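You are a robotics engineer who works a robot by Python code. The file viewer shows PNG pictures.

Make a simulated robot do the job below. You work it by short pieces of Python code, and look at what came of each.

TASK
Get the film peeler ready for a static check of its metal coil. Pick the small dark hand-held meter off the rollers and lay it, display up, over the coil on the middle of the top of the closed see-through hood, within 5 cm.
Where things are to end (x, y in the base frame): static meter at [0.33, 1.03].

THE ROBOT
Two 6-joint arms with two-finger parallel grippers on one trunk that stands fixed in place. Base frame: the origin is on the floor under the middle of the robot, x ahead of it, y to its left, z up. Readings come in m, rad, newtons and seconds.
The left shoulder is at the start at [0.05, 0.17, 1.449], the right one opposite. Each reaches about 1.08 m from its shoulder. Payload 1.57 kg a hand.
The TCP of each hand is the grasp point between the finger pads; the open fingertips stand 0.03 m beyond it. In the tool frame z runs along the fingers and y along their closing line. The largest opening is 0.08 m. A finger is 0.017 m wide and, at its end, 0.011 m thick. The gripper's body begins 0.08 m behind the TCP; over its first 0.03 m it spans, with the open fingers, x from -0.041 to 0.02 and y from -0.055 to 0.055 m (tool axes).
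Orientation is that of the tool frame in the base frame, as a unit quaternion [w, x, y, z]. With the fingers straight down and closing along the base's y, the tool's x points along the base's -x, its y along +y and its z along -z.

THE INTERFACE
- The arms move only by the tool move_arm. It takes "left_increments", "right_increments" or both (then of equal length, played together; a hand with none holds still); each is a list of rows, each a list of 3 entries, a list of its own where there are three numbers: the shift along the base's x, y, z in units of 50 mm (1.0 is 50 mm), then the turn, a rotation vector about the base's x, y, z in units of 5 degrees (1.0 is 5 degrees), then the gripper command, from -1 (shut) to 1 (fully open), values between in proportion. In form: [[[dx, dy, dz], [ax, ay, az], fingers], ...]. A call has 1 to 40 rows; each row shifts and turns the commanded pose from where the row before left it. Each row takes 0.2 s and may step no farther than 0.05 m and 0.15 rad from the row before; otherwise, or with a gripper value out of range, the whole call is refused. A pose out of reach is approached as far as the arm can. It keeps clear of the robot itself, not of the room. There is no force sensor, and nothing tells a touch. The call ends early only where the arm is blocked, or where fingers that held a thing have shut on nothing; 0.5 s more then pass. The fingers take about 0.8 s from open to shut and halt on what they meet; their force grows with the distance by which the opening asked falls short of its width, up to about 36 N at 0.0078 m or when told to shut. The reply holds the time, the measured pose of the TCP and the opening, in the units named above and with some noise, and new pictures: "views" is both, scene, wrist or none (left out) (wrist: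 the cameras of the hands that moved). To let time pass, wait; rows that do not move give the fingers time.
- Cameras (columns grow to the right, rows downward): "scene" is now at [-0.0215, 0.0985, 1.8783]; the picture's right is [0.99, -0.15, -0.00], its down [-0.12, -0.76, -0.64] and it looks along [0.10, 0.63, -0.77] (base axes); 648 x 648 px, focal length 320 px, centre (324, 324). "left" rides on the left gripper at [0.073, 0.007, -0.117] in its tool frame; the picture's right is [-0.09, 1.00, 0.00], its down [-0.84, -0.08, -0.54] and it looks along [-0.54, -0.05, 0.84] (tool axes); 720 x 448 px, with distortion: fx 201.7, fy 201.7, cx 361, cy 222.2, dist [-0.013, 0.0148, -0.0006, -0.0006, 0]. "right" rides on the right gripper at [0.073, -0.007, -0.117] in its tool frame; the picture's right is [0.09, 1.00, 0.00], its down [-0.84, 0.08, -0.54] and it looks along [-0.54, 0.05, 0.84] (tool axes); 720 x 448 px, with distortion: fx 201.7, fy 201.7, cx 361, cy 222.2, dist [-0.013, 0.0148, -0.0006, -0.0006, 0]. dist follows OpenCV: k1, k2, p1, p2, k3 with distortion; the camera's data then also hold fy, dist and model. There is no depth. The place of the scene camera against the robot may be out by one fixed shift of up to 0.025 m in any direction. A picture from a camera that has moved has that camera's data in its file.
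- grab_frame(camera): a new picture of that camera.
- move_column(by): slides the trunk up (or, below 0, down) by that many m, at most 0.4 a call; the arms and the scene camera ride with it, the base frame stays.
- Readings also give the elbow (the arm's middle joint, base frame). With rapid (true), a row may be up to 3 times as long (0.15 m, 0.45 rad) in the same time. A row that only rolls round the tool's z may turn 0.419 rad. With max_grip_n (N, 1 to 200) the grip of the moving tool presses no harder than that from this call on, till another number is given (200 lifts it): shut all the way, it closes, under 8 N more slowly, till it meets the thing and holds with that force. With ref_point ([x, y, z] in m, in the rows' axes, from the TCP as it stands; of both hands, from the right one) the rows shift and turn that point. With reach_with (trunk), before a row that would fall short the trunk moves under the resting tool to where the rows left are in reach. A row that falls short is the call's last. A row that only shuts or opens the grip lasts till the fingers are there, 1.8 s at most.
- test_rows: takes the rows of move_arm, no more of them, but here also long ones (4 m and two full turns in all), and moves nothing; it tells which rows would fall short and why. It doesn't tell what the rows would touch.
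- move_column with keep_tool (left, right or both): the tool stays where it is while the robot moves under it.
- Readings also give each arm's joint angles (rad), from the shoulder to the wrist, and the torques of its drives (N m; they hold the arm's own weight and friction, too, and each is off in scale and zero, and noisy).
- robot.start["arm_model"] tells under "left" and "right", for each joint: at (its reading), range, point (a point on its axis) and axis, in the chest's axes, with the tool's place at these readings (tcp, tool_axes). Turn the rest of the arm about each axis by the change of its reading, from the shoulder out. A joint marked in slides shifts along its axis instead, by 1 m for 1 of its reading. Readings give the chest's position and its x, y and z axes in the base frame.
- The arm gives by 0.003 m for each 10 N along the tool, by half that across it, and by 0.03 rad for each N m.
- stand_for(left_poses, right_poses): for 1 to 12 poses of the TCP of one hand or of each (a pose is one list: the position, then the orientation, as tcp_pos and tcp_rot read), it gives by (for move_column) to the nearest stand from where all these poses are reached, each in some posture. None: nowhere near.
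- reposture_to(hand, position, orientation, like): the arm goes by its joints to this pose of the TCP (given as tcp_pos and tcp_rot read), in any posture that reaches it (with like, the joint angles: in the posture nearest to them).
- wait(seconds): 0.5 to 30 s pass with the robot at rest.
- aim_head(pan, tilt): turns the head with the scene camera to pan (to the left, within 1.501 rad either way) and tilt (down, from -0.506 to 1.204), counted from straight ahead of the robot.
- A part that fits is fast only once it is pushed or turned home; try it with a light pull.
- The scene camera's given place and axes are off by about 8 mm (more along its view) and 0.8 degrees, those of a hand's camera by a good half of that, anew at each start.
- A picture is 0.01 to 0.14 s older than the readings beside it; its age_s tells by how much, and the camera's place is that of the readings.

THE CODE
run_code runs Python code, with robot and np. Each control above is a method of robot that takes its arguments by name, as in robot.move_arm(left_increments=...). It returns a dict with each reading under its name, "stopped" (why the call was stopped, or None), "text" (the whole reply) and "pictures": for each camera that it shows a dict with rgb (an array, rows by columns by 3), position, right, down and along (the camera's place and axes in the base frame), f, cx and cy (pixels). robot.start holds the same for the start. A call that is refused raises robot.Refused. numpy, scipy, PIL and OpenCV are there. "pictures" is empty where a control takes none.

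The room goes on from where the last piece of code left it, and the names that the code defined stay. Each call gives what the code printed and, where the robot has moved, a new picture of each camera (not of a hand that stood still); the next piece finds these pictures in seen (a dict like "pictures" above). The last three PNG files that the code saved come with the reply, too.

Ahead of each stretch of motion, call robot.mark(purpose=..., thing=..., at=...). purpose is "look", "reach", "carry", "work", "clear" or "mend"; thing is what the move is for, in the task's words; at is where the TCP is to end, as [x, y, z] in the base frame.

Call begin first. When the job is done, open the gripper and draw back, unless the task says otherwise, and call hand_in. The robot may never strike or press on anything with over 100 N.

Request:
begin()

```text
The code runs in /workdir/runs/start0.
time_s: 0.0
left_tcp_pos: [0.7949, 0.1694, 1.2269]
left_tcp_rot: [-0.001, 0.0, 1.0, 0.0]
left_opening: 0.0802
left_joint angles: [0.0, 0.0, 0.152, 0.19, 0.0, -1.571, 0.0]
left_joint torques: [0.0, -0.02, -0.01, 0.0, 0.0, 0.0, 0.0]
left_elbow: [0.6888, 0.1702, 1.4502]
right_tcp_pos: [0.7945, -0.1703, 1.2267]
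right_tcp_rot: [0.0, 0.001, 1.0, 0.001]
right_opening: 0.0802
right_joint angles: [0.0, 0.0, 0.152, 0.188, 0.0, -1.571, 0.0]
right_joint torques: [0.13, -0.07, 0.05, -0.02, 0.01, -0.05, 0.01]
right_elbow: [0.6898, -0.1689, 1.4492]
trunk travel left (down, up): [-0.954, 0.016]
chest position: [0.0023, 0.0003, 1.4483]
chest axes: [[1.0, 0.0, -0.0018], [0.0, 1.0, 0.0], [0.0018, 0.0, 1.0]]
head pan, tilt: [1.419, 0.874]
at 0 s; pictures: scene, right, left
```

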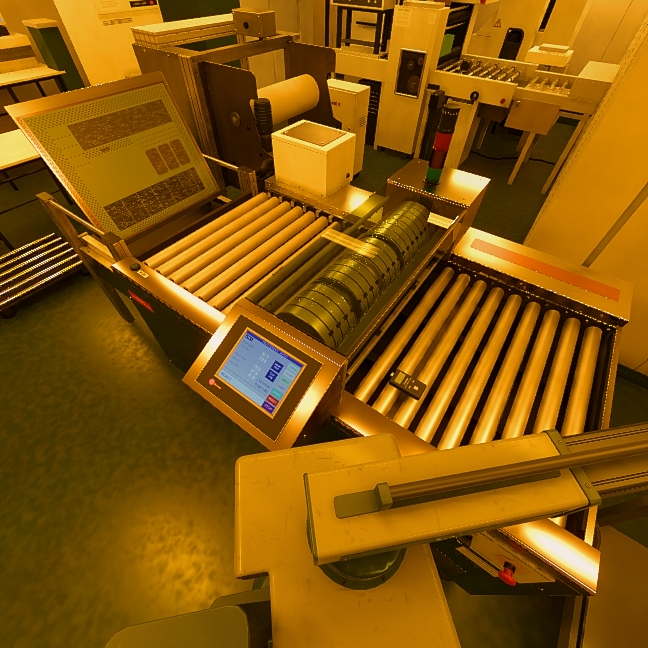

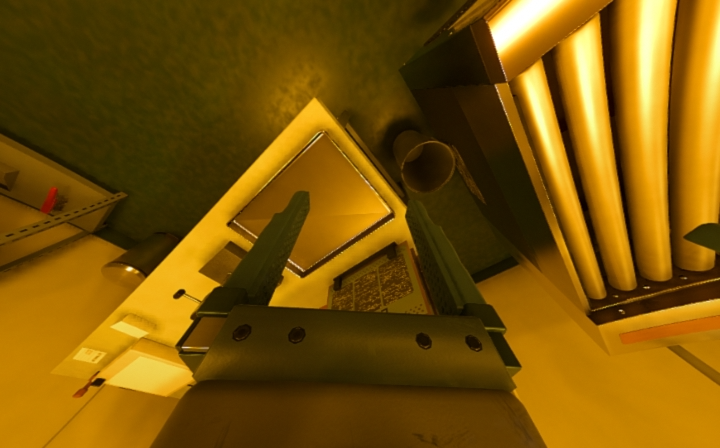

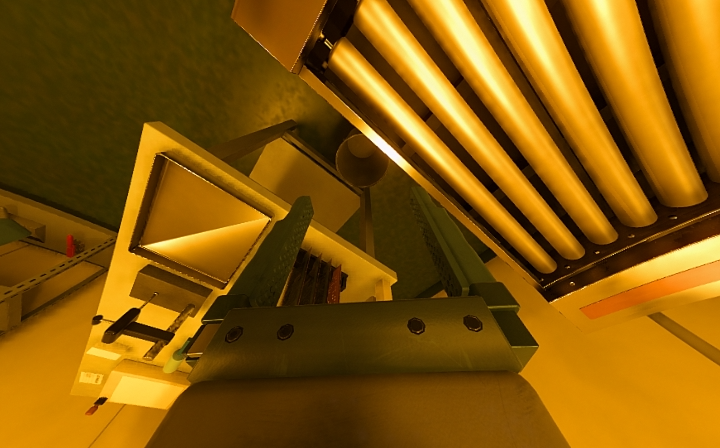

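```python
import numpy as np, cv2
from PIL import Image
s=robot.start
print(s.keys())
print(s['text'])
import pprint
pprint.pprint(s['arm_model'])
for k,p in s['pictures'].items():
    print(k,{a:b for a,b in p.items() if a!='rgb'})
im=s['pictures']['scene']['rgb']
def crop(im,x0,y0,x1,y1,k,name,gain=True):
    c=np.array(im)[y0:y1,x0:x1].astype(np.float32)
    if gain:
        c=c/ (np.array(im).reshape(-1,3).mean(0)+8)*100
        c=255*(np.clip(c/255,0,1))**0.7
    c=cv2.resize(c,None,fx=k,fy=k,interpolation=cv2.INTER_CUBIC)
    Image.fromarray(np.clip(c,0,255).astype(np.uint8)).save(name)
crop(im,230,160,500,430,4,'a.png')
crop(im,370,350,450,420,12,'b.png')
```

```text
dict_keys(['stopped', 'text', 'time_s', 'left_tcp_pos', 'left_tcp_rot', 'left_opening', 'left_joint angles', 'left_joint torques', 'left_elbow', 'right_tcp_pos', 'right_tcp_rot', 'right_opening', 'right_joint angles', 'right_joint torques', 'right_elbow', 'trunk travel left (down, up)', 'chest position', 'chest axes', 'head pan, tilt', 'pictures', 'arm_model'])
time_s: 0.0
left_tcp_pos: [0.7949, 0.1694, 1.2269]
left_tcp_rot: [-0.001, 0.0, 1.0, 0.0]
left_opening: 0.0802
left_joint angles: [0.0, 0.0, 0.152, 0.19, 0.0, -1.571, 0.0]
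left_joint torques: [0.0, -0.02, -0.01, 0.0, 0.0, 0.0, 0.0]
left_elbow: [0.6888, 0.1702, 1.4502]
right_tcp_pos: [0.7945, -0.1703, 1.2267]
right_tcp_rot: [0.0, 0.001, 1.0, 0.001]
right_opening: 0.0802
right_joint angles: [0.0, 0.0, 0.152, 0.188, 0.0, -1.571, 0.0]
right_joint torques: [0.13, -0.07, 0.05, -0.02, 0.01, -0.05, 0.01]
right_elbow: [0.6898, -0.1689, 1.4492]
trunk travel left (down, up): [-0.954, 0.016]
chest position: [0.0023, 0.0003, 1.4483]
chest axes: [[1.0, 0.0, -0.0018], [0.0, 1.0, 0.0], [0.0018, 0.0, 1.0]]
head pan, tilt: [1.419, 0.874]
{'left': {'at': [0.0, 0.0, 0.15184, 0.18972, 0.0, -1.5701, 0.0],
          'axis': [[-0.0018, 0.0, 1.0],
                   [0.0, 0.0, 0.0],
                   [1.0, 0.0, 0.0018],
                   [1.0, 0.0, 0.0018],
                   [-1.0, 0.0, -0.0018],
                   [0.0, -1.0, -0.0001],
                   [-0.0025, -0.0001, 1.0]],
          'point': [[0.0476, 0.17, -0.1092],
                    [0.0474, 0.17, 0.0008],
                    [0.4792, 0.17, 0.0016],
                    [0.6889, 0.17, 0.0019],
                    [0.6889, 0.17, 0.0019],
                    [0.7889, 0.17, 0.0021],
                    [0.7891, 0.17, -0.0629]],
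          'range': [[-1.8675, 1.8675],
                    [0.0, 0.0],
                    [0.0, 0.24435],
                    [0.0, 0.24435],
                    [-2.86234, 2.86234],
                    [-2.00713, 2.00713],
                    [-3.00197, 3.00197]],
          'slides': [False, False, True, True, False, False, False],
          'tcp': [0.7895, 0.17, -0.2179],
          'tool_axes': [[-1.0, 0.0, -0.0025],
                        [0.0, 1.0, 0.0001],
                        [0.0025, 0.0001, -1.0]]},
 'right': {'at': [0.0, 0.00017, 0.15254, 0.18884, 0.0, -1.5701, 0.0],
           'axis': [[0.0018, 0.0, -1.0],
                    [0.0, 0.0, 0.0],
                    [1.0, 0.0, 0.0018],
                    [1.0, 0.0, 0.0018],
                    [1.0, 0.0, 0.0018],
                    [0.0, -1.0, 0.0001],
                    [0.0025, -0.0001, -1.0]],
           'point': [[0.0476, -0.17, -0.1092],
                     [0.0474, -0.17, 0.0008],
                     [0.48, -0.17, 0.0016],
                     [0.6889, -0.17, 0.0019],
                     [0.6889, -0.17, 0.0019],
                     [0.7889, -0.17, 0.0021],
                     [0.7891, -0.17, -0.0629]],
           'range': [[-1.8675, 1.8675],
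                     [0.0, 0.0],
                     [0.0, 0.24435],
                     [0.0, 0.24435],
                     [-2.86234, 2.86234],
                     [-2.00713, 2.00713],
                     [-3.00197, 3.00197]],
           'slides': [False, False, True, True, False, False, False],
           'tcp': [0.7895, -0.17, -0.2179],
           'tool_axes': [[-1.0, 0.0, -0.0025],
                         [0.0, 1.0, -0.0001],
                         [0.0025, -0.0001, -1.0]]}}
scene {'position': array([-0.0215,  0.0985,  1.8783]), 'right': array([ 0.9884, -0.152 , -0.0017]), 'down': array([-0.1177, -0.758 , -0.6415]), 'along': array([ 0.0962,  0.6343, -0.7671]), 'f': 320.0, 'cx': 324.0, 'cy': 324.0, 'age_s': 0.112}
right {'position': array([ 0.7203, -0.176 ,  1.3443]), 'right': array([-0.0938,  0.9956, -0.0011]), 'down': array([0.8377, 0.0795, 0.5403]), 'along': array([ 0.538 ,  0.0498, -0.8414]), 'f': 201.7, 'cx': 361.0, 'cy': 222.2, 'fy': 201.7, 'dist': array([-0.013 ,  0.0148, -0.0006, -0.0006,  0.    ]), 'model': 'radial', 'age_s': 0.1}
left {'position': array([0.7205, 0.1765, 1.3439]), 'right': array([9.280e-02, 9.957e-01, 9.000e-04]), 'down': array([ 0.8374, -0.0785,  0.5409]), 'along': array([ 0.5387, -0.0495, -0.841 ]), 'f': 201.7, 'cx': 361.0, 'cy': 222.2, 'fy': 201.7, 'dist': array([-0.013 ,  0.0148, -0.0006, -0.0006,  0.    ]), 'model': 'radial', 'age_s': 0.104}
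at 0 s; pictures: a.png, b.png
```

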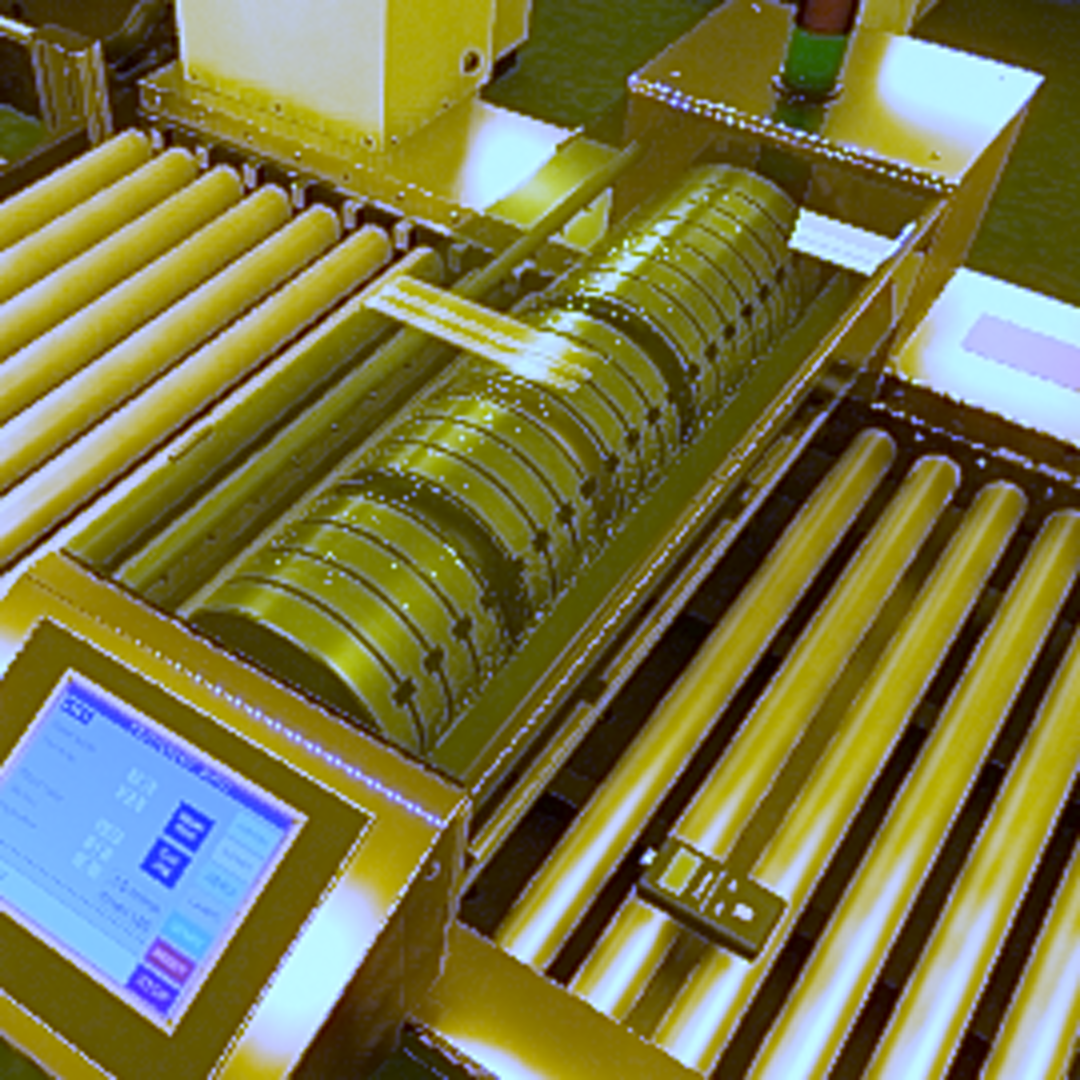

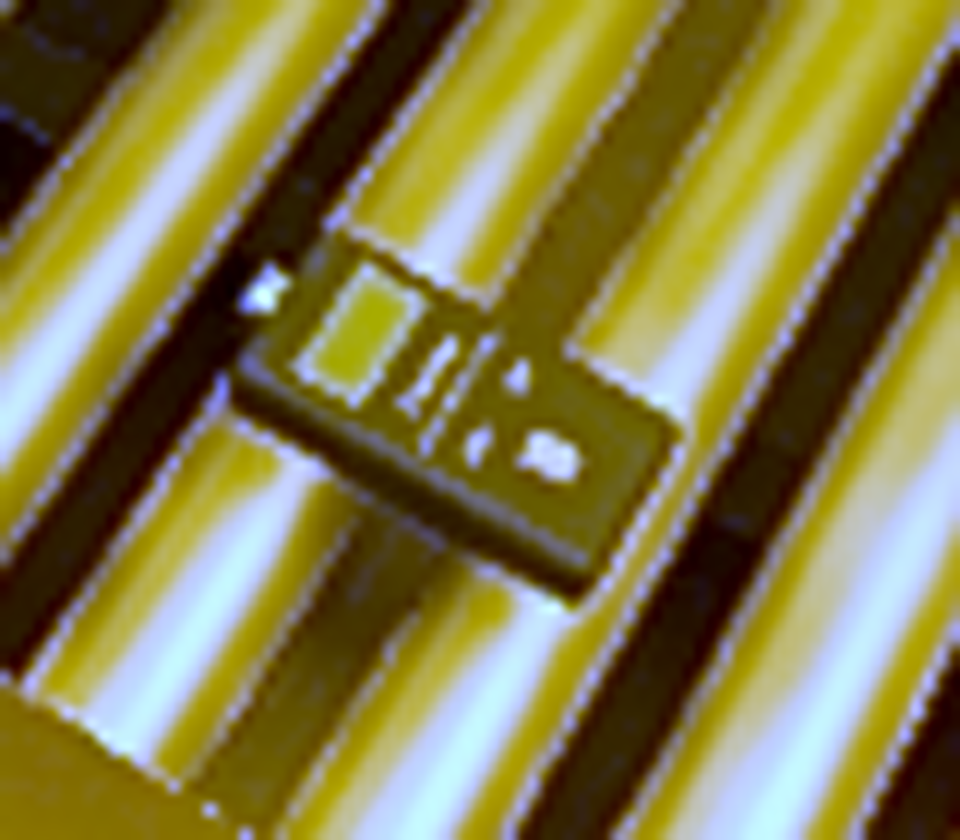

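```python
from scipy.spatial.transform import Rotation as Rot
def ray(p,u,v):
    if 'dist' in p:
        K=np.array([[p['f'],0,p['cx']],[0,p['fy'],p['cy']],[0,0,1.]])
        x,y=cv2.undistortPoints(np.array([[[u,v]]],float),K,np.array(p['dist'],float)).ravel()
    else:
        x,y=(u-p['cx'])/p['f'],(v-p['cy'])/p['f']
    d=x*np.array(p['right'])+y*np.array(p['down'])+np.array(p['along'])
    return np.array(p['position'],float),d/np.linalg.norm(d)
def onz(p,u,v,z):
    o,d=ray(p,u,v); return o+d*(z-o[2])/d[2]
def proj(p,X):
    X=np.atleast_2d(X)-np.array(p['position'])
    c=np.stack([X@p['right'],X@p['down'],X@p['along']],1)
    K=np.array([[p['f'],0,p['cx']],[0,p.get('fy',p['f']),p['cy']],[0,0,1.]])
    uv,_=cv2.projectPoints(c.astype(float),np.zeros(3),np.zeros(3),K,np.array(p.get('dist',np.zeros(5)),float))
    return uv.reshape(-1,2)
def tri(*obs):
    A=np.zeros((3,3));b=np.zeros(3);R=[]
    for p,u,v in obs:
        o,d=ray(p,u,v);M=np.eye(3)-np.outer(d,d);A+=M;b+=M@o;R.append((o,M))
    X=np.linalg.solve(A,b)
    return X.round(4),[round(float(np.linalg.norm(M@(X-o))),4) for o,M in R]
def crop(im,x0,y0,x1,y1,k,name,gam=0.6,grid=True,pts=None):
    c=np.array(im)[y0:y1,x0:x1].astype(np.float32)
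    c=255*(c/255)**gam
    c=np.clip(cv2.resize(c,None,fx=k,fy=k,interpolation=cv2.INTER_CUBIC),0,255).astype(np.uint8).copy()
    st=10 if k>=6 else (20 if k>=3 else 50)
    if grid:
        for x in range((x0//st+1)*st,x1,st):
            X=int((x-x0+.5)*k); cv2.line(c,(X,0),(X,8),(0,255,255),1); cv2.putText(c,str(x),(X-12,20),0,0.4,(0,255,255),1)
            for y in range((y0//st+1)*st,y1,st):
                cv2.circle(c,(X,int((y-y0+.5)*k)),1,(0,255,255),-1)
        for y in range((y0//st+1)*st,y1,st):
            Y=int((y-y0+.5)*k); cv2.line(c,(0,Y),(8,Y),(0,255,255),1); cv2.putText(c,str(y),(10,Y+4),0,0.4,(0,255,255),1)
    if pts is not None:
        for u,v in pts: cv2.drawMarker(c,(int((u-x0+.5)*k),int((v-y0+.5)*k)),(255,0,255),cv2.MARKER_CROSS,12,1)
    Image.fromarray(c).save(name)
S0=s['pictures']['scene'];L0=s['pictures']['left'];R0=s['pictures']['right']
crop(S0['rgb'],520,250,648,370,8,'a.png',gam=0.9)
crop(L0['rgb'],510,190,720,350,6,'b.png',gam=0.9)
crop(R0['rgb'],560,240,720,370,7,'c.png',gam=0.9)
```

```text
at 0 s; pictures: a.png, b.png, c.png
```

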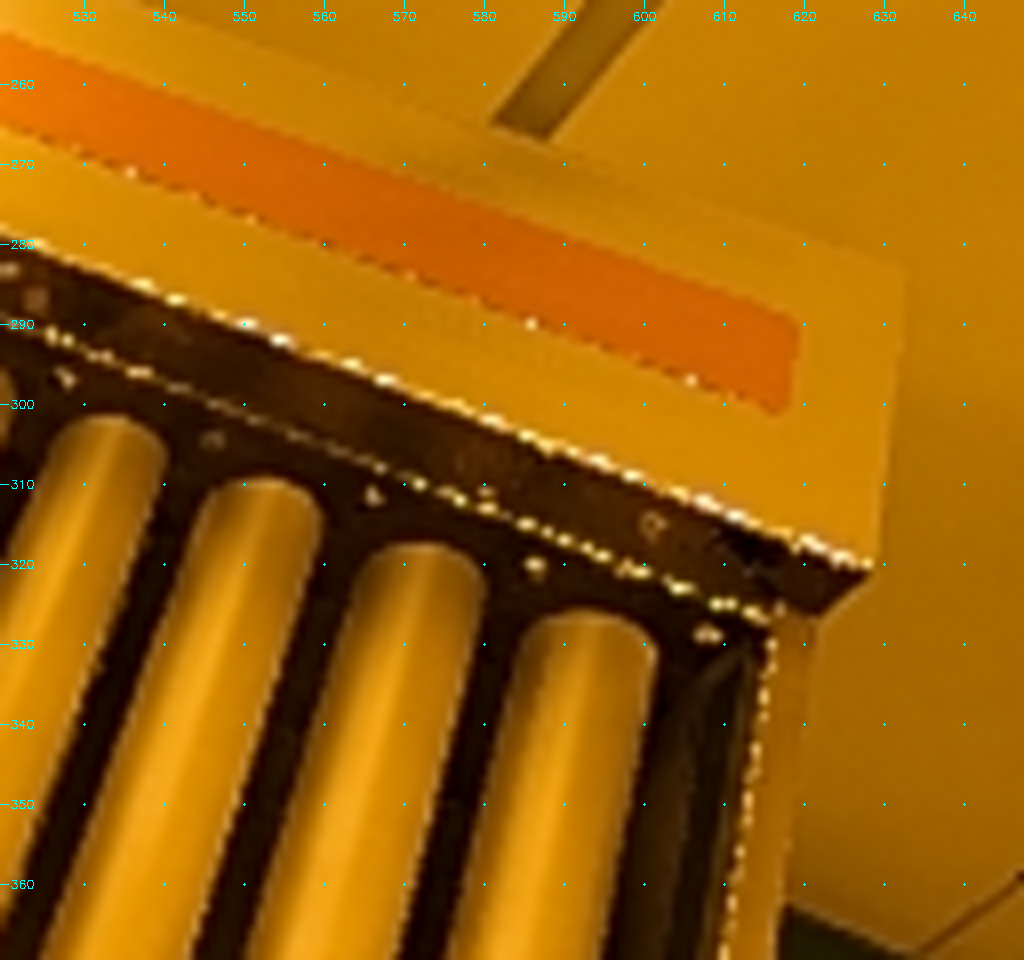

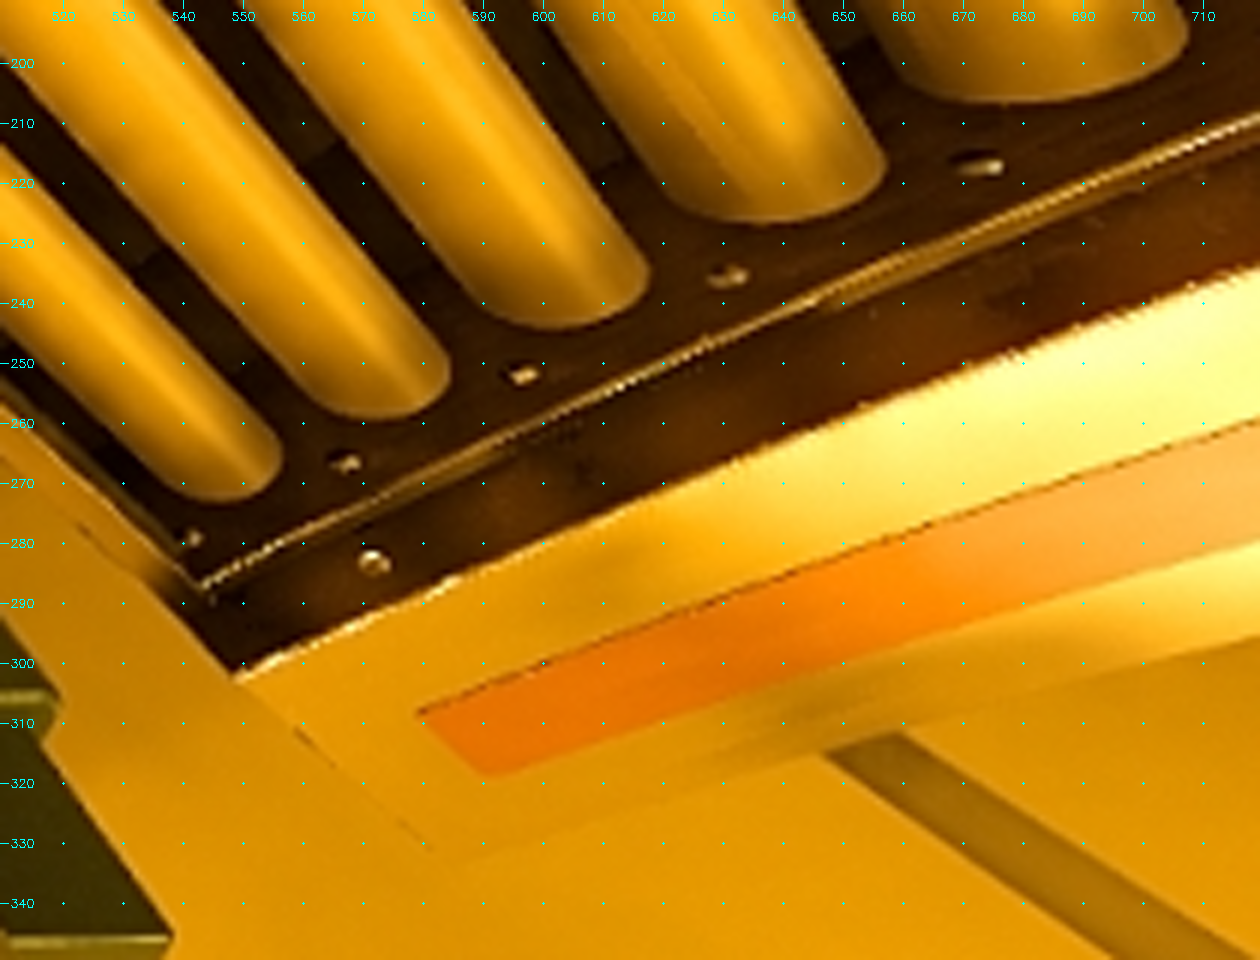

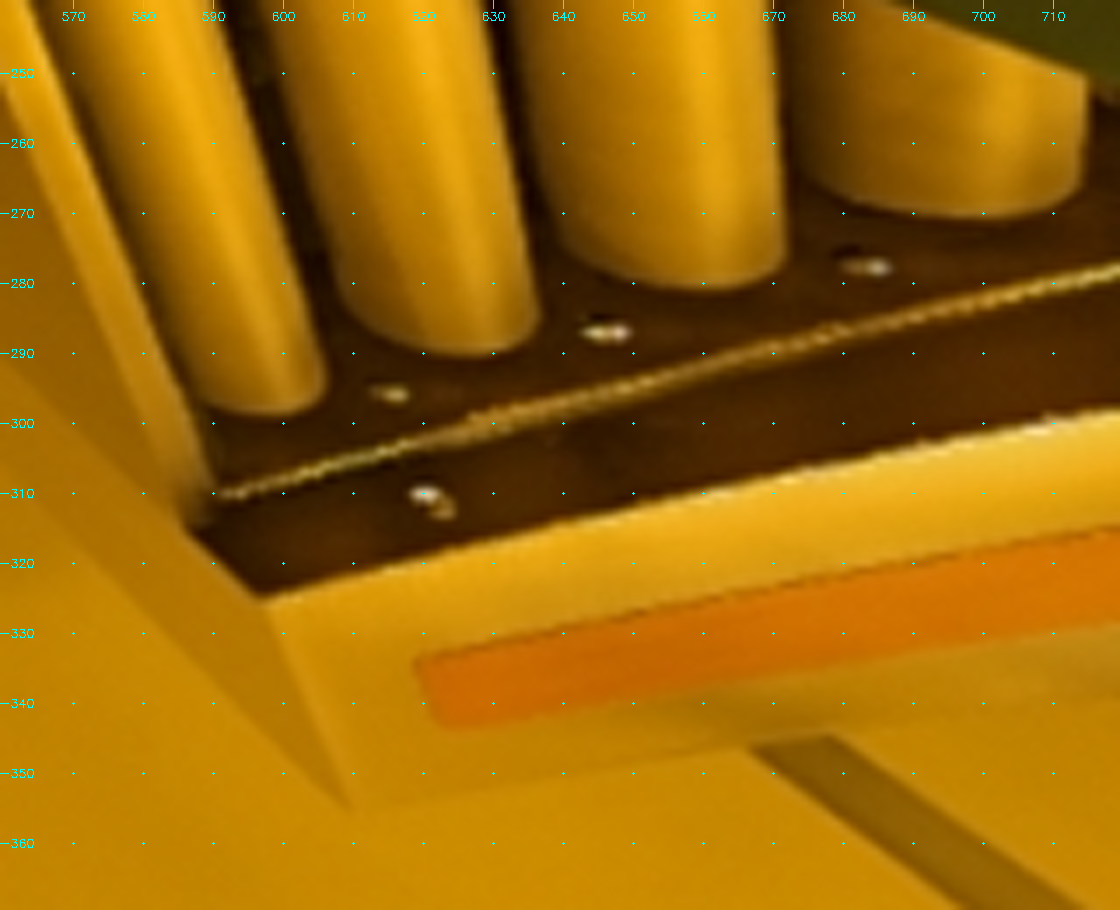

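```python
F={'stripe_near':((617.6,301.7),(578.7,308.3),(618.5,333.7)),
'stripe_far':((619.6,289.3),(591,319.3),(623,344.2)),
'corner':((628.7,320.6),(548.3,302.7),(596.3,325.3)),
'screw':((601,314.8),(571.7,283.2),(621.3,311.5)),
'screw2':((586.3,320),(566.8,266.2),(615.3,295.6)),
'screw3':((566.2,311.3),(596,251.6),(646,286.7))}
for k,(a,b,c) in F.items():
    print(k,tri((S0,*a),(L0,*b),(R0,*c)),tri((S0,*a),(L0,*b)),tri((L0,*b),(R0,*c)))
for z in (0.85,0.9,0.95,1.0):
    cs=[onz(S0,370+u/12-.5,350+v/12-.5,z) for u,v in ((335,232),(682,430),(585,572),(235,365))]
    print(z,np.round(cs,3).tolist(),np.mean(cs,0).round(3),[np.linalg.norm(cs[i]-cs[i-1]).round(3) for i in range(4)])
for z in (1.0,1.05,1.1,1.15,1.2): print(z,proj(S0,[0.33,1.03,z]))
crop(S0['rgb'],170,270,380,460,5,'a.png',gam=0.7)
crop(S0['rgb'],320,140,510,310,6,'b.png',gam=0.7)
crop(S0['rgb'],320,380,648,648,3,'c.png',gam=0.7)
```

```text
stripe_near (array([1.3779, 0.842 , 0.9162]), [0.0325, 0.0206, 0.012]) (array([1.3636, 0.835 , 0.9187]), [0.0265, 0.0265]) (array([1.3876, 0.8398, 0.929 ]), [0.0044, 0.0044])
stripe_far (array([1.44  , 0.9062, 0.918 ]), [0.033, 0.0213, 0.0117]) (array([1.4225, 0.897 , 0.9223]), [0.027, 0.027]) (array([1.4497, 0.9033, 0.9311]), [0.0049, 0.0049])
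corner (array([1.3459, 0.7407, 0.9133]), [0.031, 0.0202, 0.0108]) (array([1.3385, 0.7383, 0.9119]), [0.0256, 0.0256]) (array([1.3485, 0.7308, 0.93  ]), [0.0045, 0.0045])
screw (array([1.2857, 0.8046, 0.8903]), [0.0303, 0.0185, 0.0119]) (array([1.2853, 0.8069, 0.883 ]), [0.0244, 0.0244]) (array([1.2886, 0.795 , 0.9071]), [0.0032, 0.0032])
screw2 (array([1.2645, 0.8237, 0.8393]), [0.0293, 0.0176, 0.0121]) (array([1.2702, 0.8304, 0.8266]), [0.0233, 0.0233]) (array([1.265 , 0.811 , 0.8585]), [0.0028, 0.0028])
screw3 (array([1.2086, 0.8853, 0.8375]), [0.0269, 0.0159, 0.0112]) (array([1.2122, 0.8909, 0.8268]), [0.0213, 0.0213]) (array([1.2115, 0.8764, 0.8535]), [0.0025, 0.0025])
0.85 [[0.346, 0.69, 0.85], [0.428, 0.607, 0.85], [0.384, 0.567, 0.85], [0.302, 0.649, 0.85]] [0.365 0.628 0.85 ] [np.float64(0.06), np.float64(0.117), np.float64(0.06), np.float64(0.116)]
0.9 [[0.328, 0.661, 0.9], [0.407, 0.582, 0.9], [0.364, 0.544, 0.9], [0.286, 0.622, 0.9]] [0.346 0.602 0.9  ] [np.float64(0.057), np.float64(0.111), np.float64(0.057), np.float64(0.111)]
0.95 [[0.31, 0.633, 0.95], [0.385, 0.558, 0.95], [0.344, 0.521, 0.95], [0.27, 0.596, 0.95]] [0.327 0.577 0.95 ] [np.float64(0.054), np.float64(0.106), np.float64(0.054), np.float64(0.105)]
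1.0 [[0.292, 0.604, 1.0], [0.363, 0.533, 1.0], [0.325, 0.498, 1.0], [0.255, 0.569, 1.0]] [0.309 0.551 1.   ] [np.float64(0.051), np.float64(0.1), np.float64(0.051), np.float64(0.099)]
1.0 [[375.09706075 278.64747509]]
1.05 [[376.63082697 269.12129674]]
1.1 [[378.26089779 258.99697323]]
1.15 [[379.9966376  248.21634263]]
1.2 [[381.84866554 236.71344971]]
at 0 s; pictures: a.png, b.png, c.png
```

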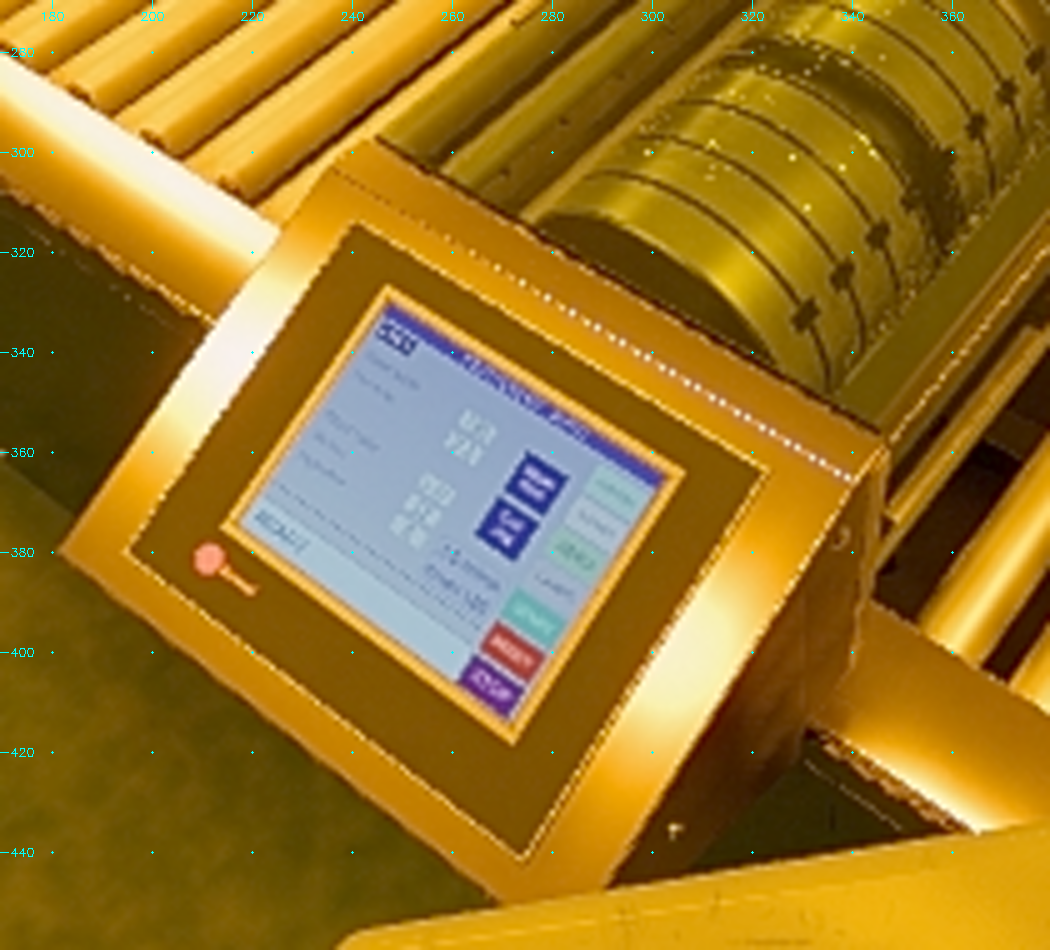

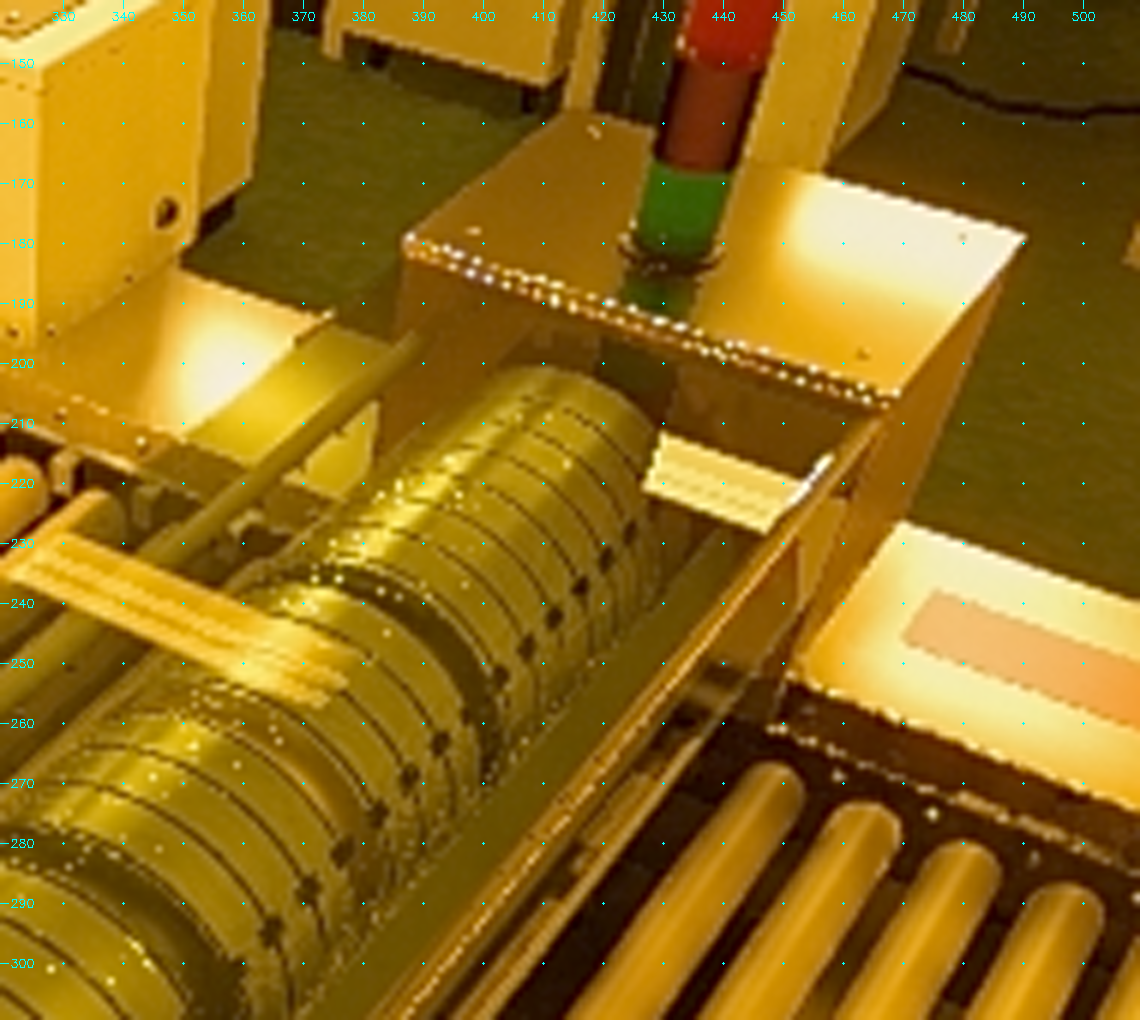

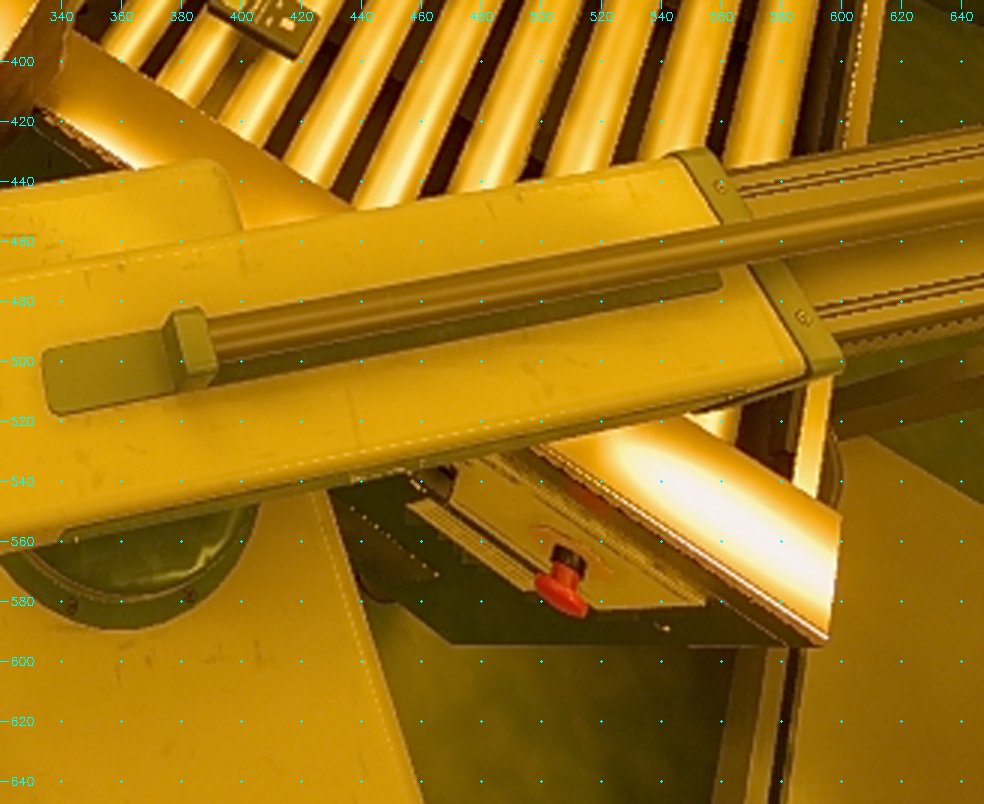

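```python
print('table corner',tri((L0,145,122),(R0,316,97)))
print('tray corner',tri((L0,159,153),(R0,323,130)))
print('tray corner2',tri((L0,273,218),(R0,394,212)))
print('tray corner3',tri((L0,129,250),(R0,228,224)))
print('machine rail corner',tri((L0,298,73),(R0,507,80)),tri((L0,298,73),(R0,507,80),(S0,599.5,551)))
print('machine rail corner outer',tri((L0,232,19),(R0,486,20)),tri((L0,232,19),(R0,486,20),(S0,596,592)))
crop(L0['rgb'],200,0,420,140,5,'a.png',gam=0.7)
crop(R0['rgb'],390,0,620,140,5,'b.png',gam=0.7)
r=robot.test_rows(left_increments=[[[(0.35-0.795)/.05,(0.61-0.17)/.05,0],[0,0,-9],1],[[0,0,-7],[0,0,0],1]])
print(r['text'])
r=robot.test_rows(left_increments=[[[0,0,-1],[0,0,0],1]]*8)
print(r['text'])
r=robot.stand_for(left_poses=[[0.35,0.61,0.89,0,0,1,0]])
print(r['text'])
```

```text
table corner (array([ 0.734 , -0.2621,  0.8878]), [0.0011, 0.0011])
tray corner (array([ 0.7875, -0.2442,  0.9182]), [0.0002, 0.0002])
tray corner2 (array([ 0.9647, -0.0706,  0.9066]), [0.0021, 0.0021])
tray corner3 (array([ 1.0245, -0.4818,  0.9219]), [0.0023, 0.0023])
machine rail corner (array([0.6809, 0.0728, 0.9182]), [0.0019, 0.0019]) (array([0.6765, 0.0734, 0.9024]), [0.0065, 0.0076, 0.0079])
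machine rail corner outer (array([ 0.6156, -0.0021,  0.933 ]), [0.0001, 0.0001]) (array([ 6.077e-01, -6.000e-04,  9.131e-01]), [0.01, 0.0073, 0.0088])
left hand would fall short: row 2 (row 2: the arm can't take that pose from this posture; short by 0.349 m and 0.0 rad; the last pose is in reach with the trunk moved by -0.35 m; with reach_with the robot looks for a place from which the rows are in reach)
left hand would fall short: row 1, 2, 3, 4, 5, 6, 7, 8 (row 1: the arm can't take that pose from this posture; short by 0.05 m and 0.0 rad; the last pose is in reach with the trunk moved by -0.4 m; with reach_with the robot looks for a place from which the rows are in reach)
by: None
at 0 s; pictures: scene, a.png, b.png
```

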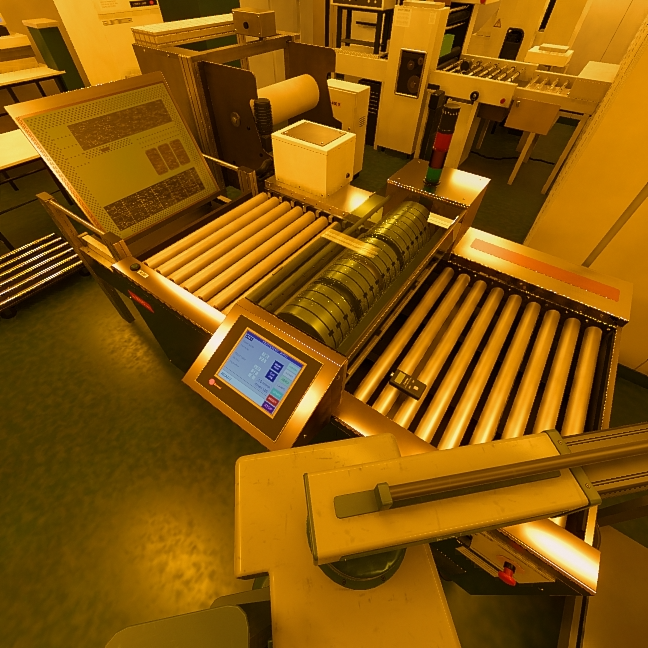

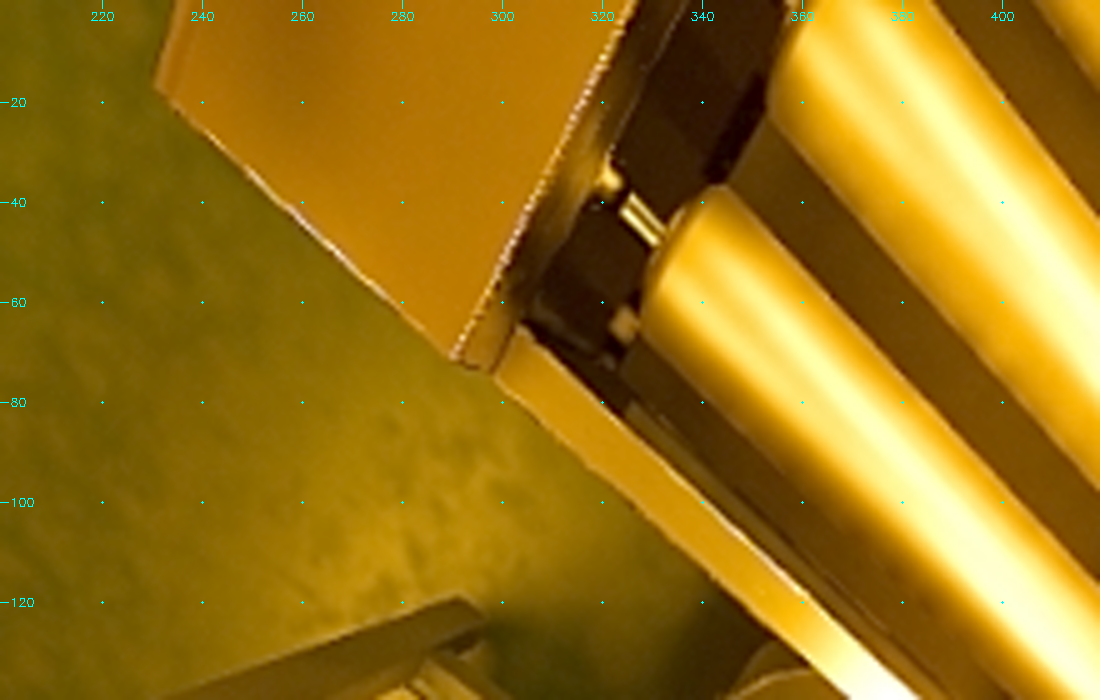

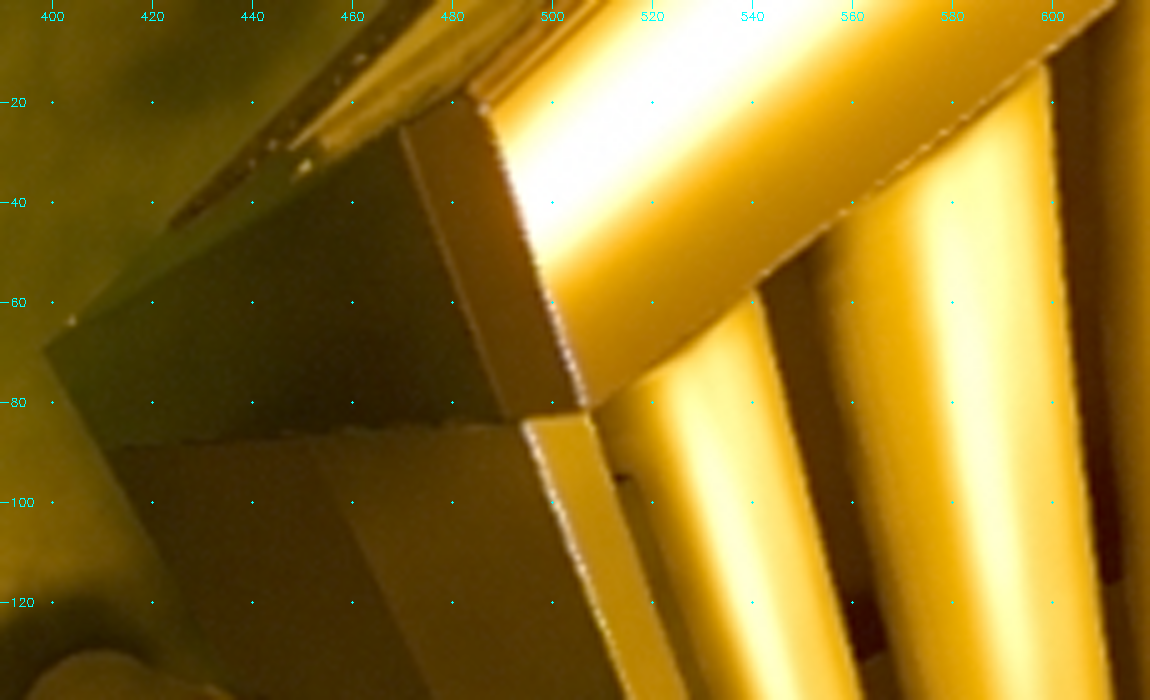

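```python
from scipy.optimize import least_squares
def corr(p,e):
    # e: shift (3) and rotation (3) in the camera's own axes
    A=np.stack([p['right'],p['down'],p['along']],1)
    q=dict(p);q['position']=np.array(p['position'])+A@e[:3]
    B=A@Rot.from_rotvec(e[3:]).as_matrix()
    q['right'],q['down'],q['along']=B.T
    return q
P={'S0':S0,'L0':L0,'R0':R0}
OBS={k:{'S0':a,'L0':b,'R0':c} for k,(a,b,c) in F.items()}
OBS['rail_in']={'L0':(290,71),'R0':(507,80.5),'S0':(599.5,551.5)}
OBS['rail_out']={'L0':(233.5,20),'R0':(486,21),'S0':(596,592)}
OBS['table']={'L0':(145,122),'R0':(316,97)}
def BA(OBS,P,same_z=(),verbose=True):
    names=list(OBS)
    X0=np.array([tri(*[(P[c],*uv) for c,uv in OBS[n].items()])[0] for n in names])
    sig={'S':np.r_[[.012]*3,[np.radians(.6)]*3],'L':np.r_[[.003]*3,[np.radians(.35)]*3],'R':np.r_[[.003]*3,[np.radians(.35)]*3]}
    def un(x): return {'S':x[:6],'L':x[6:12],'R':x[12:18]},x[18:].reshape(-1,3)
    def res(x):
        E,X=un(x);Q={c:corr(P[c],E[c[0]]) for c in P};r=[]
        for n,Xi in zip(names,X):
            for c,uv in OBS[n].items(): r+=list((proj(Q[c],Xi)[0]-uv)/0.7)
        for k in E: r+=list(E[k]/sig[k])
        for g in same_z:
            z=np.array([X[names.index(n)][2] for n in g]); r+=list((z-z.mean())/0.001)
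        return np.array(r)
    sol=least_squares(res,np.r_[np.zeros(18),X0.ravel()],x_scale=0.01)
    E,X=un(sol.x);Q={c:corr(P[c],E[c[0]]) for c in P}
    sd=np.sqrt(np.diag(np.linalg.inv(sol.jac.T@sol.jac)))[18:].reshape(-1,3)
    if verbose:
        print('cost',sol.cost)
        for k in E: print(k,E[k][:3].round(4),np.degrees(E[k][3:]).round(2))
        for n,Xi,s_ in zip(names,X,sd): print(n,Xi.round(4),s_.round(4),{c:float(np.linalg.norm(proj(Q[c],Xi)[0]-uv).round(1)) for c,uv in OBS[n].items()})
    return E,dict(zip(names,X)),Q
E,X,Q=BA(OBS,P,[('stripe_near','stripe_far','corner'),('rail_in','rail_out'),('screw2','screw3')])
for z in (0.87,0.89):
    cs=[onz(Q['S0'],370+u/12-.5,350+v/12-.5,z) for u,v in ((335,232),(682,430),(585,572),(235,365))]
    d=cs[1]-cs[0]+cs[2]-cs[3]
    print(z,np.mean(cs,0).round(3),np.degrees(np.arctan2(d[1],d[0])))
for uv in ((237,458),(393,434),(235,575)): print('housing',onz(Q['S0'],*uv,1.33).round(3))
for z in (0.85,0.95,1.05): print('panel corner',onz(Q['S0'],281,459,z).round(3),onz(Q['S0'],182,380,z).round(3))
def ease(n):
    t=np.linspace(0,1,n+1); a=0.25
    v=np.minimum(1,np.minimum((t[:-1]+t[1:])/2,1-(t[:-1]+t[1:])/2)/a); return v/v.sum()
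def rows(dp,rv_deg,g,n):
    return [[(np.array(dp)*w/0.05).tolist(),(np.array(rv_deg)*w/5).tolist(),g] for w in ease(n)]
Lr=rows([0.36-0.7949,0.60-0.1694,0],[0,0,135],1,22)
Rr=rows([0.50-0.7945,-0.03,0],[0,0,0],1,22)
print(robot.test_rows(left_increments=Lr,right_increments=Rr)['text'])
```

```text
cost 6.079031431809089
S [ 0.0064 -0.0027 -0.0064] [ 0.25  1.02 -0.33]
L [0.0004 0.0008 0.0005] [ 0.27 -0.15 -0.3 ]
R [ 0.     -0.0014 -0.0004] [-0.04  0.12  0.03]
stripe_near [1.3762 0.8299 0.932 ] [0.0133 0.0142 0.0089] {'S0': 0.4, 'L0': 0.4, 'R0': 0.1}
stripe_far [1.4406 0.8963 0.9321] [0.0146 0.0156 0.009 ] {'S0': 0.4, 'L0': 0.3, 'R0': 0.1}
corner [1.3405 0.7257 0.9317] [0.0125 0.0124 0.0088] {'S0': 0.4, 'L0': 0.4, 'R0': 0.4}
screw [1.2787 0.7861 0.9106] [0.0113 0.013  0.0088] {'S0': 0.2, 'L0': 0.1, 'R0': 0.2}
screw2 [1.2553 0.8015 0.8629] [0.0109 0.0131 0.0094] {'S0': 0.1, 'L0': 0.3, 'R0': 0.3}
screw3 [1.1987 0.8585 0.8627] [0.0101 0.014  0.0094] {'S0': 0.6, 'L0': 0.5, 'R0': 0.1}
rail_in [0.6797 0.0637 0.9356] [0.0028 0.003  0.0051] {'L0': 0.4, 'R0': 0.1, 'S0': 0.5}
rail_out [ 0.6164 -0.0022  0.9358] [0.003  0.0029 0.0051] {'L0': 0.4, 'R0': 0.2, 'S0': 0.5}
table [ 0.7333 -0.2598  0.894 ] [0.0031 0.0044 0.0074] {'L0': 0.3, 'R0': 0.3}
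0.87 [0.391 0.621 0.87 ] -45.19154100073666
0.89 [0.383 0.611 0.89 ] -45.191541000736656
housing [-0.123  0.289  1.33 ]
housing [0.148 0.288 1.33 ]
housing [-0.123  0.133  1.33 ]
panel corner [-0.081  0.432  0.85 ] [-0.417  0.766  0.85 ]
panel corner [-0.074  0.399  0.95 ] [-0.379  0.701  0.95 ]
panel corner [-0.068  0.367  1.05 ] [-0.34   0.637  1.05 ]
every row is in reach
at 0 s; pictures: scene
```

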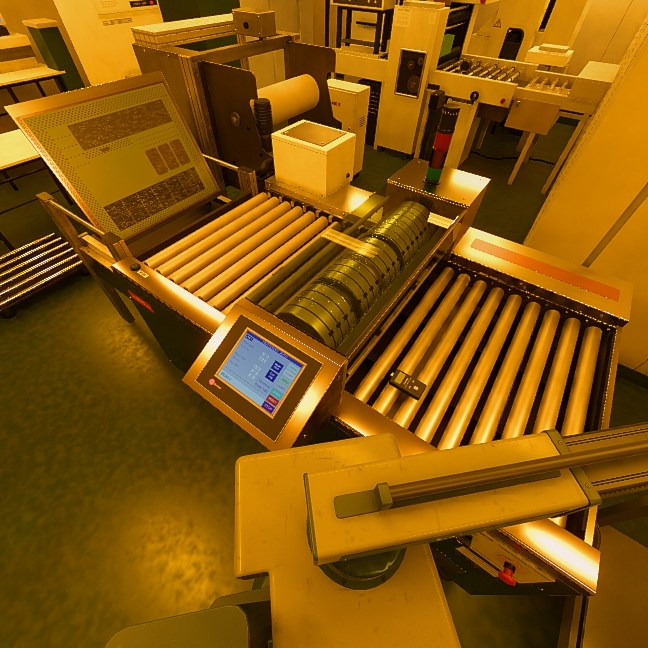

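```python
Lr=rows([0.383-0.7949,0.611-0.1694,0],[0,0,135],1,22)
Rr=rows([0.50-0.7945,-0.03,0],[0,0,0],1,22)
robot.mark(purpose='reach',thing='static meter',at=[0.383,0.611,1.227])
r=robot.move_arm(left_increments=Lr,right_increments=Rr,views='both')
print(r['text'])
r1=r
```

```text
time_s: 5.7
left_tcp_pos: [0.3823, 0.6137, 1.2281]
left_tcp_rot: [0.0, 0.924, -0.382, 0.002]
left_opening: 0.0802
left_joint angles: [0.929, 0.0, 0.059, 0.093, 0.003, -1.571, 1.429]
left_joint torques: [-0.06, -0.01, 0.12, -0.24, 0.01, 0.0, -0.01]
left_elbow: [0.3236, 0.531, 1.4518]
right_tcp_pos: [0.4984, -0.2004, 1.2275]
right_tcp_rot: [0.0, 0.001, 1.0, 0.001]
right_opening: 0.0802
right_joint angles: [0.07, 0.0, 0.007, 0.04, 0.0, -1.573, -0.07]
right_joint torques: [-0.07, -0.06, 0.63, 0.51, 0.01, -0.01, 0.03]
right_elbow: [0.3947, -0.1961, 1.4494]
left joints allow a turn about the tool's z of: [4.363, -1.571]
right joints allow a turn about the tool's z of: [2.967, -2.793]
trunk travel left (down, up): [-0.954, 0.016]
chest position: [0.0013, 0.0003, 1.4487]
chest axes: [[1.0, 0.0, -0.0007], [0.0, 1.0, -0.0006], [0.0007, 0.0006, 1.0]]
head pan, tilt: [1.419, 0.874]
at 6 s; pictures: scene, right, left
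```

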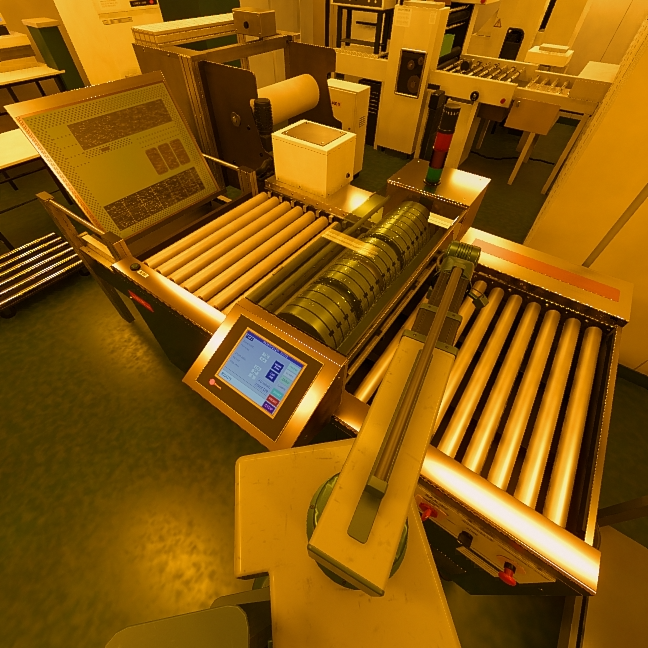

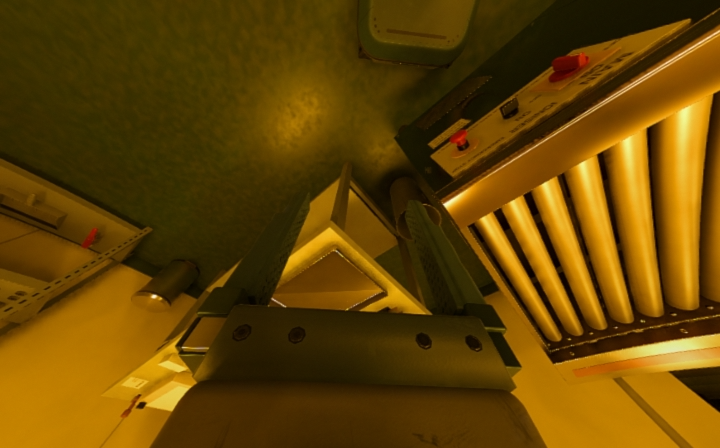

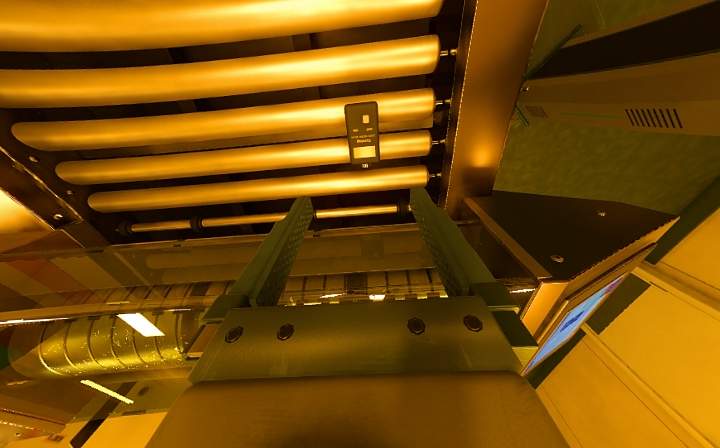

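```python
S1,L1,R1=seen['scene'],seen['left'],seen['right']
crop(L1['rgb'],320,90,410,180,11,'a.png',gam=0.7)
crop(L1['rgb'],450,180,700,390,5,'b.png',gam=0.6)
crop(L1['rgb'],0,140,240,448,4,'c.png',gam=0.6)
```

```text
at 6 s; pictures: a.png, b.png, c.png
```

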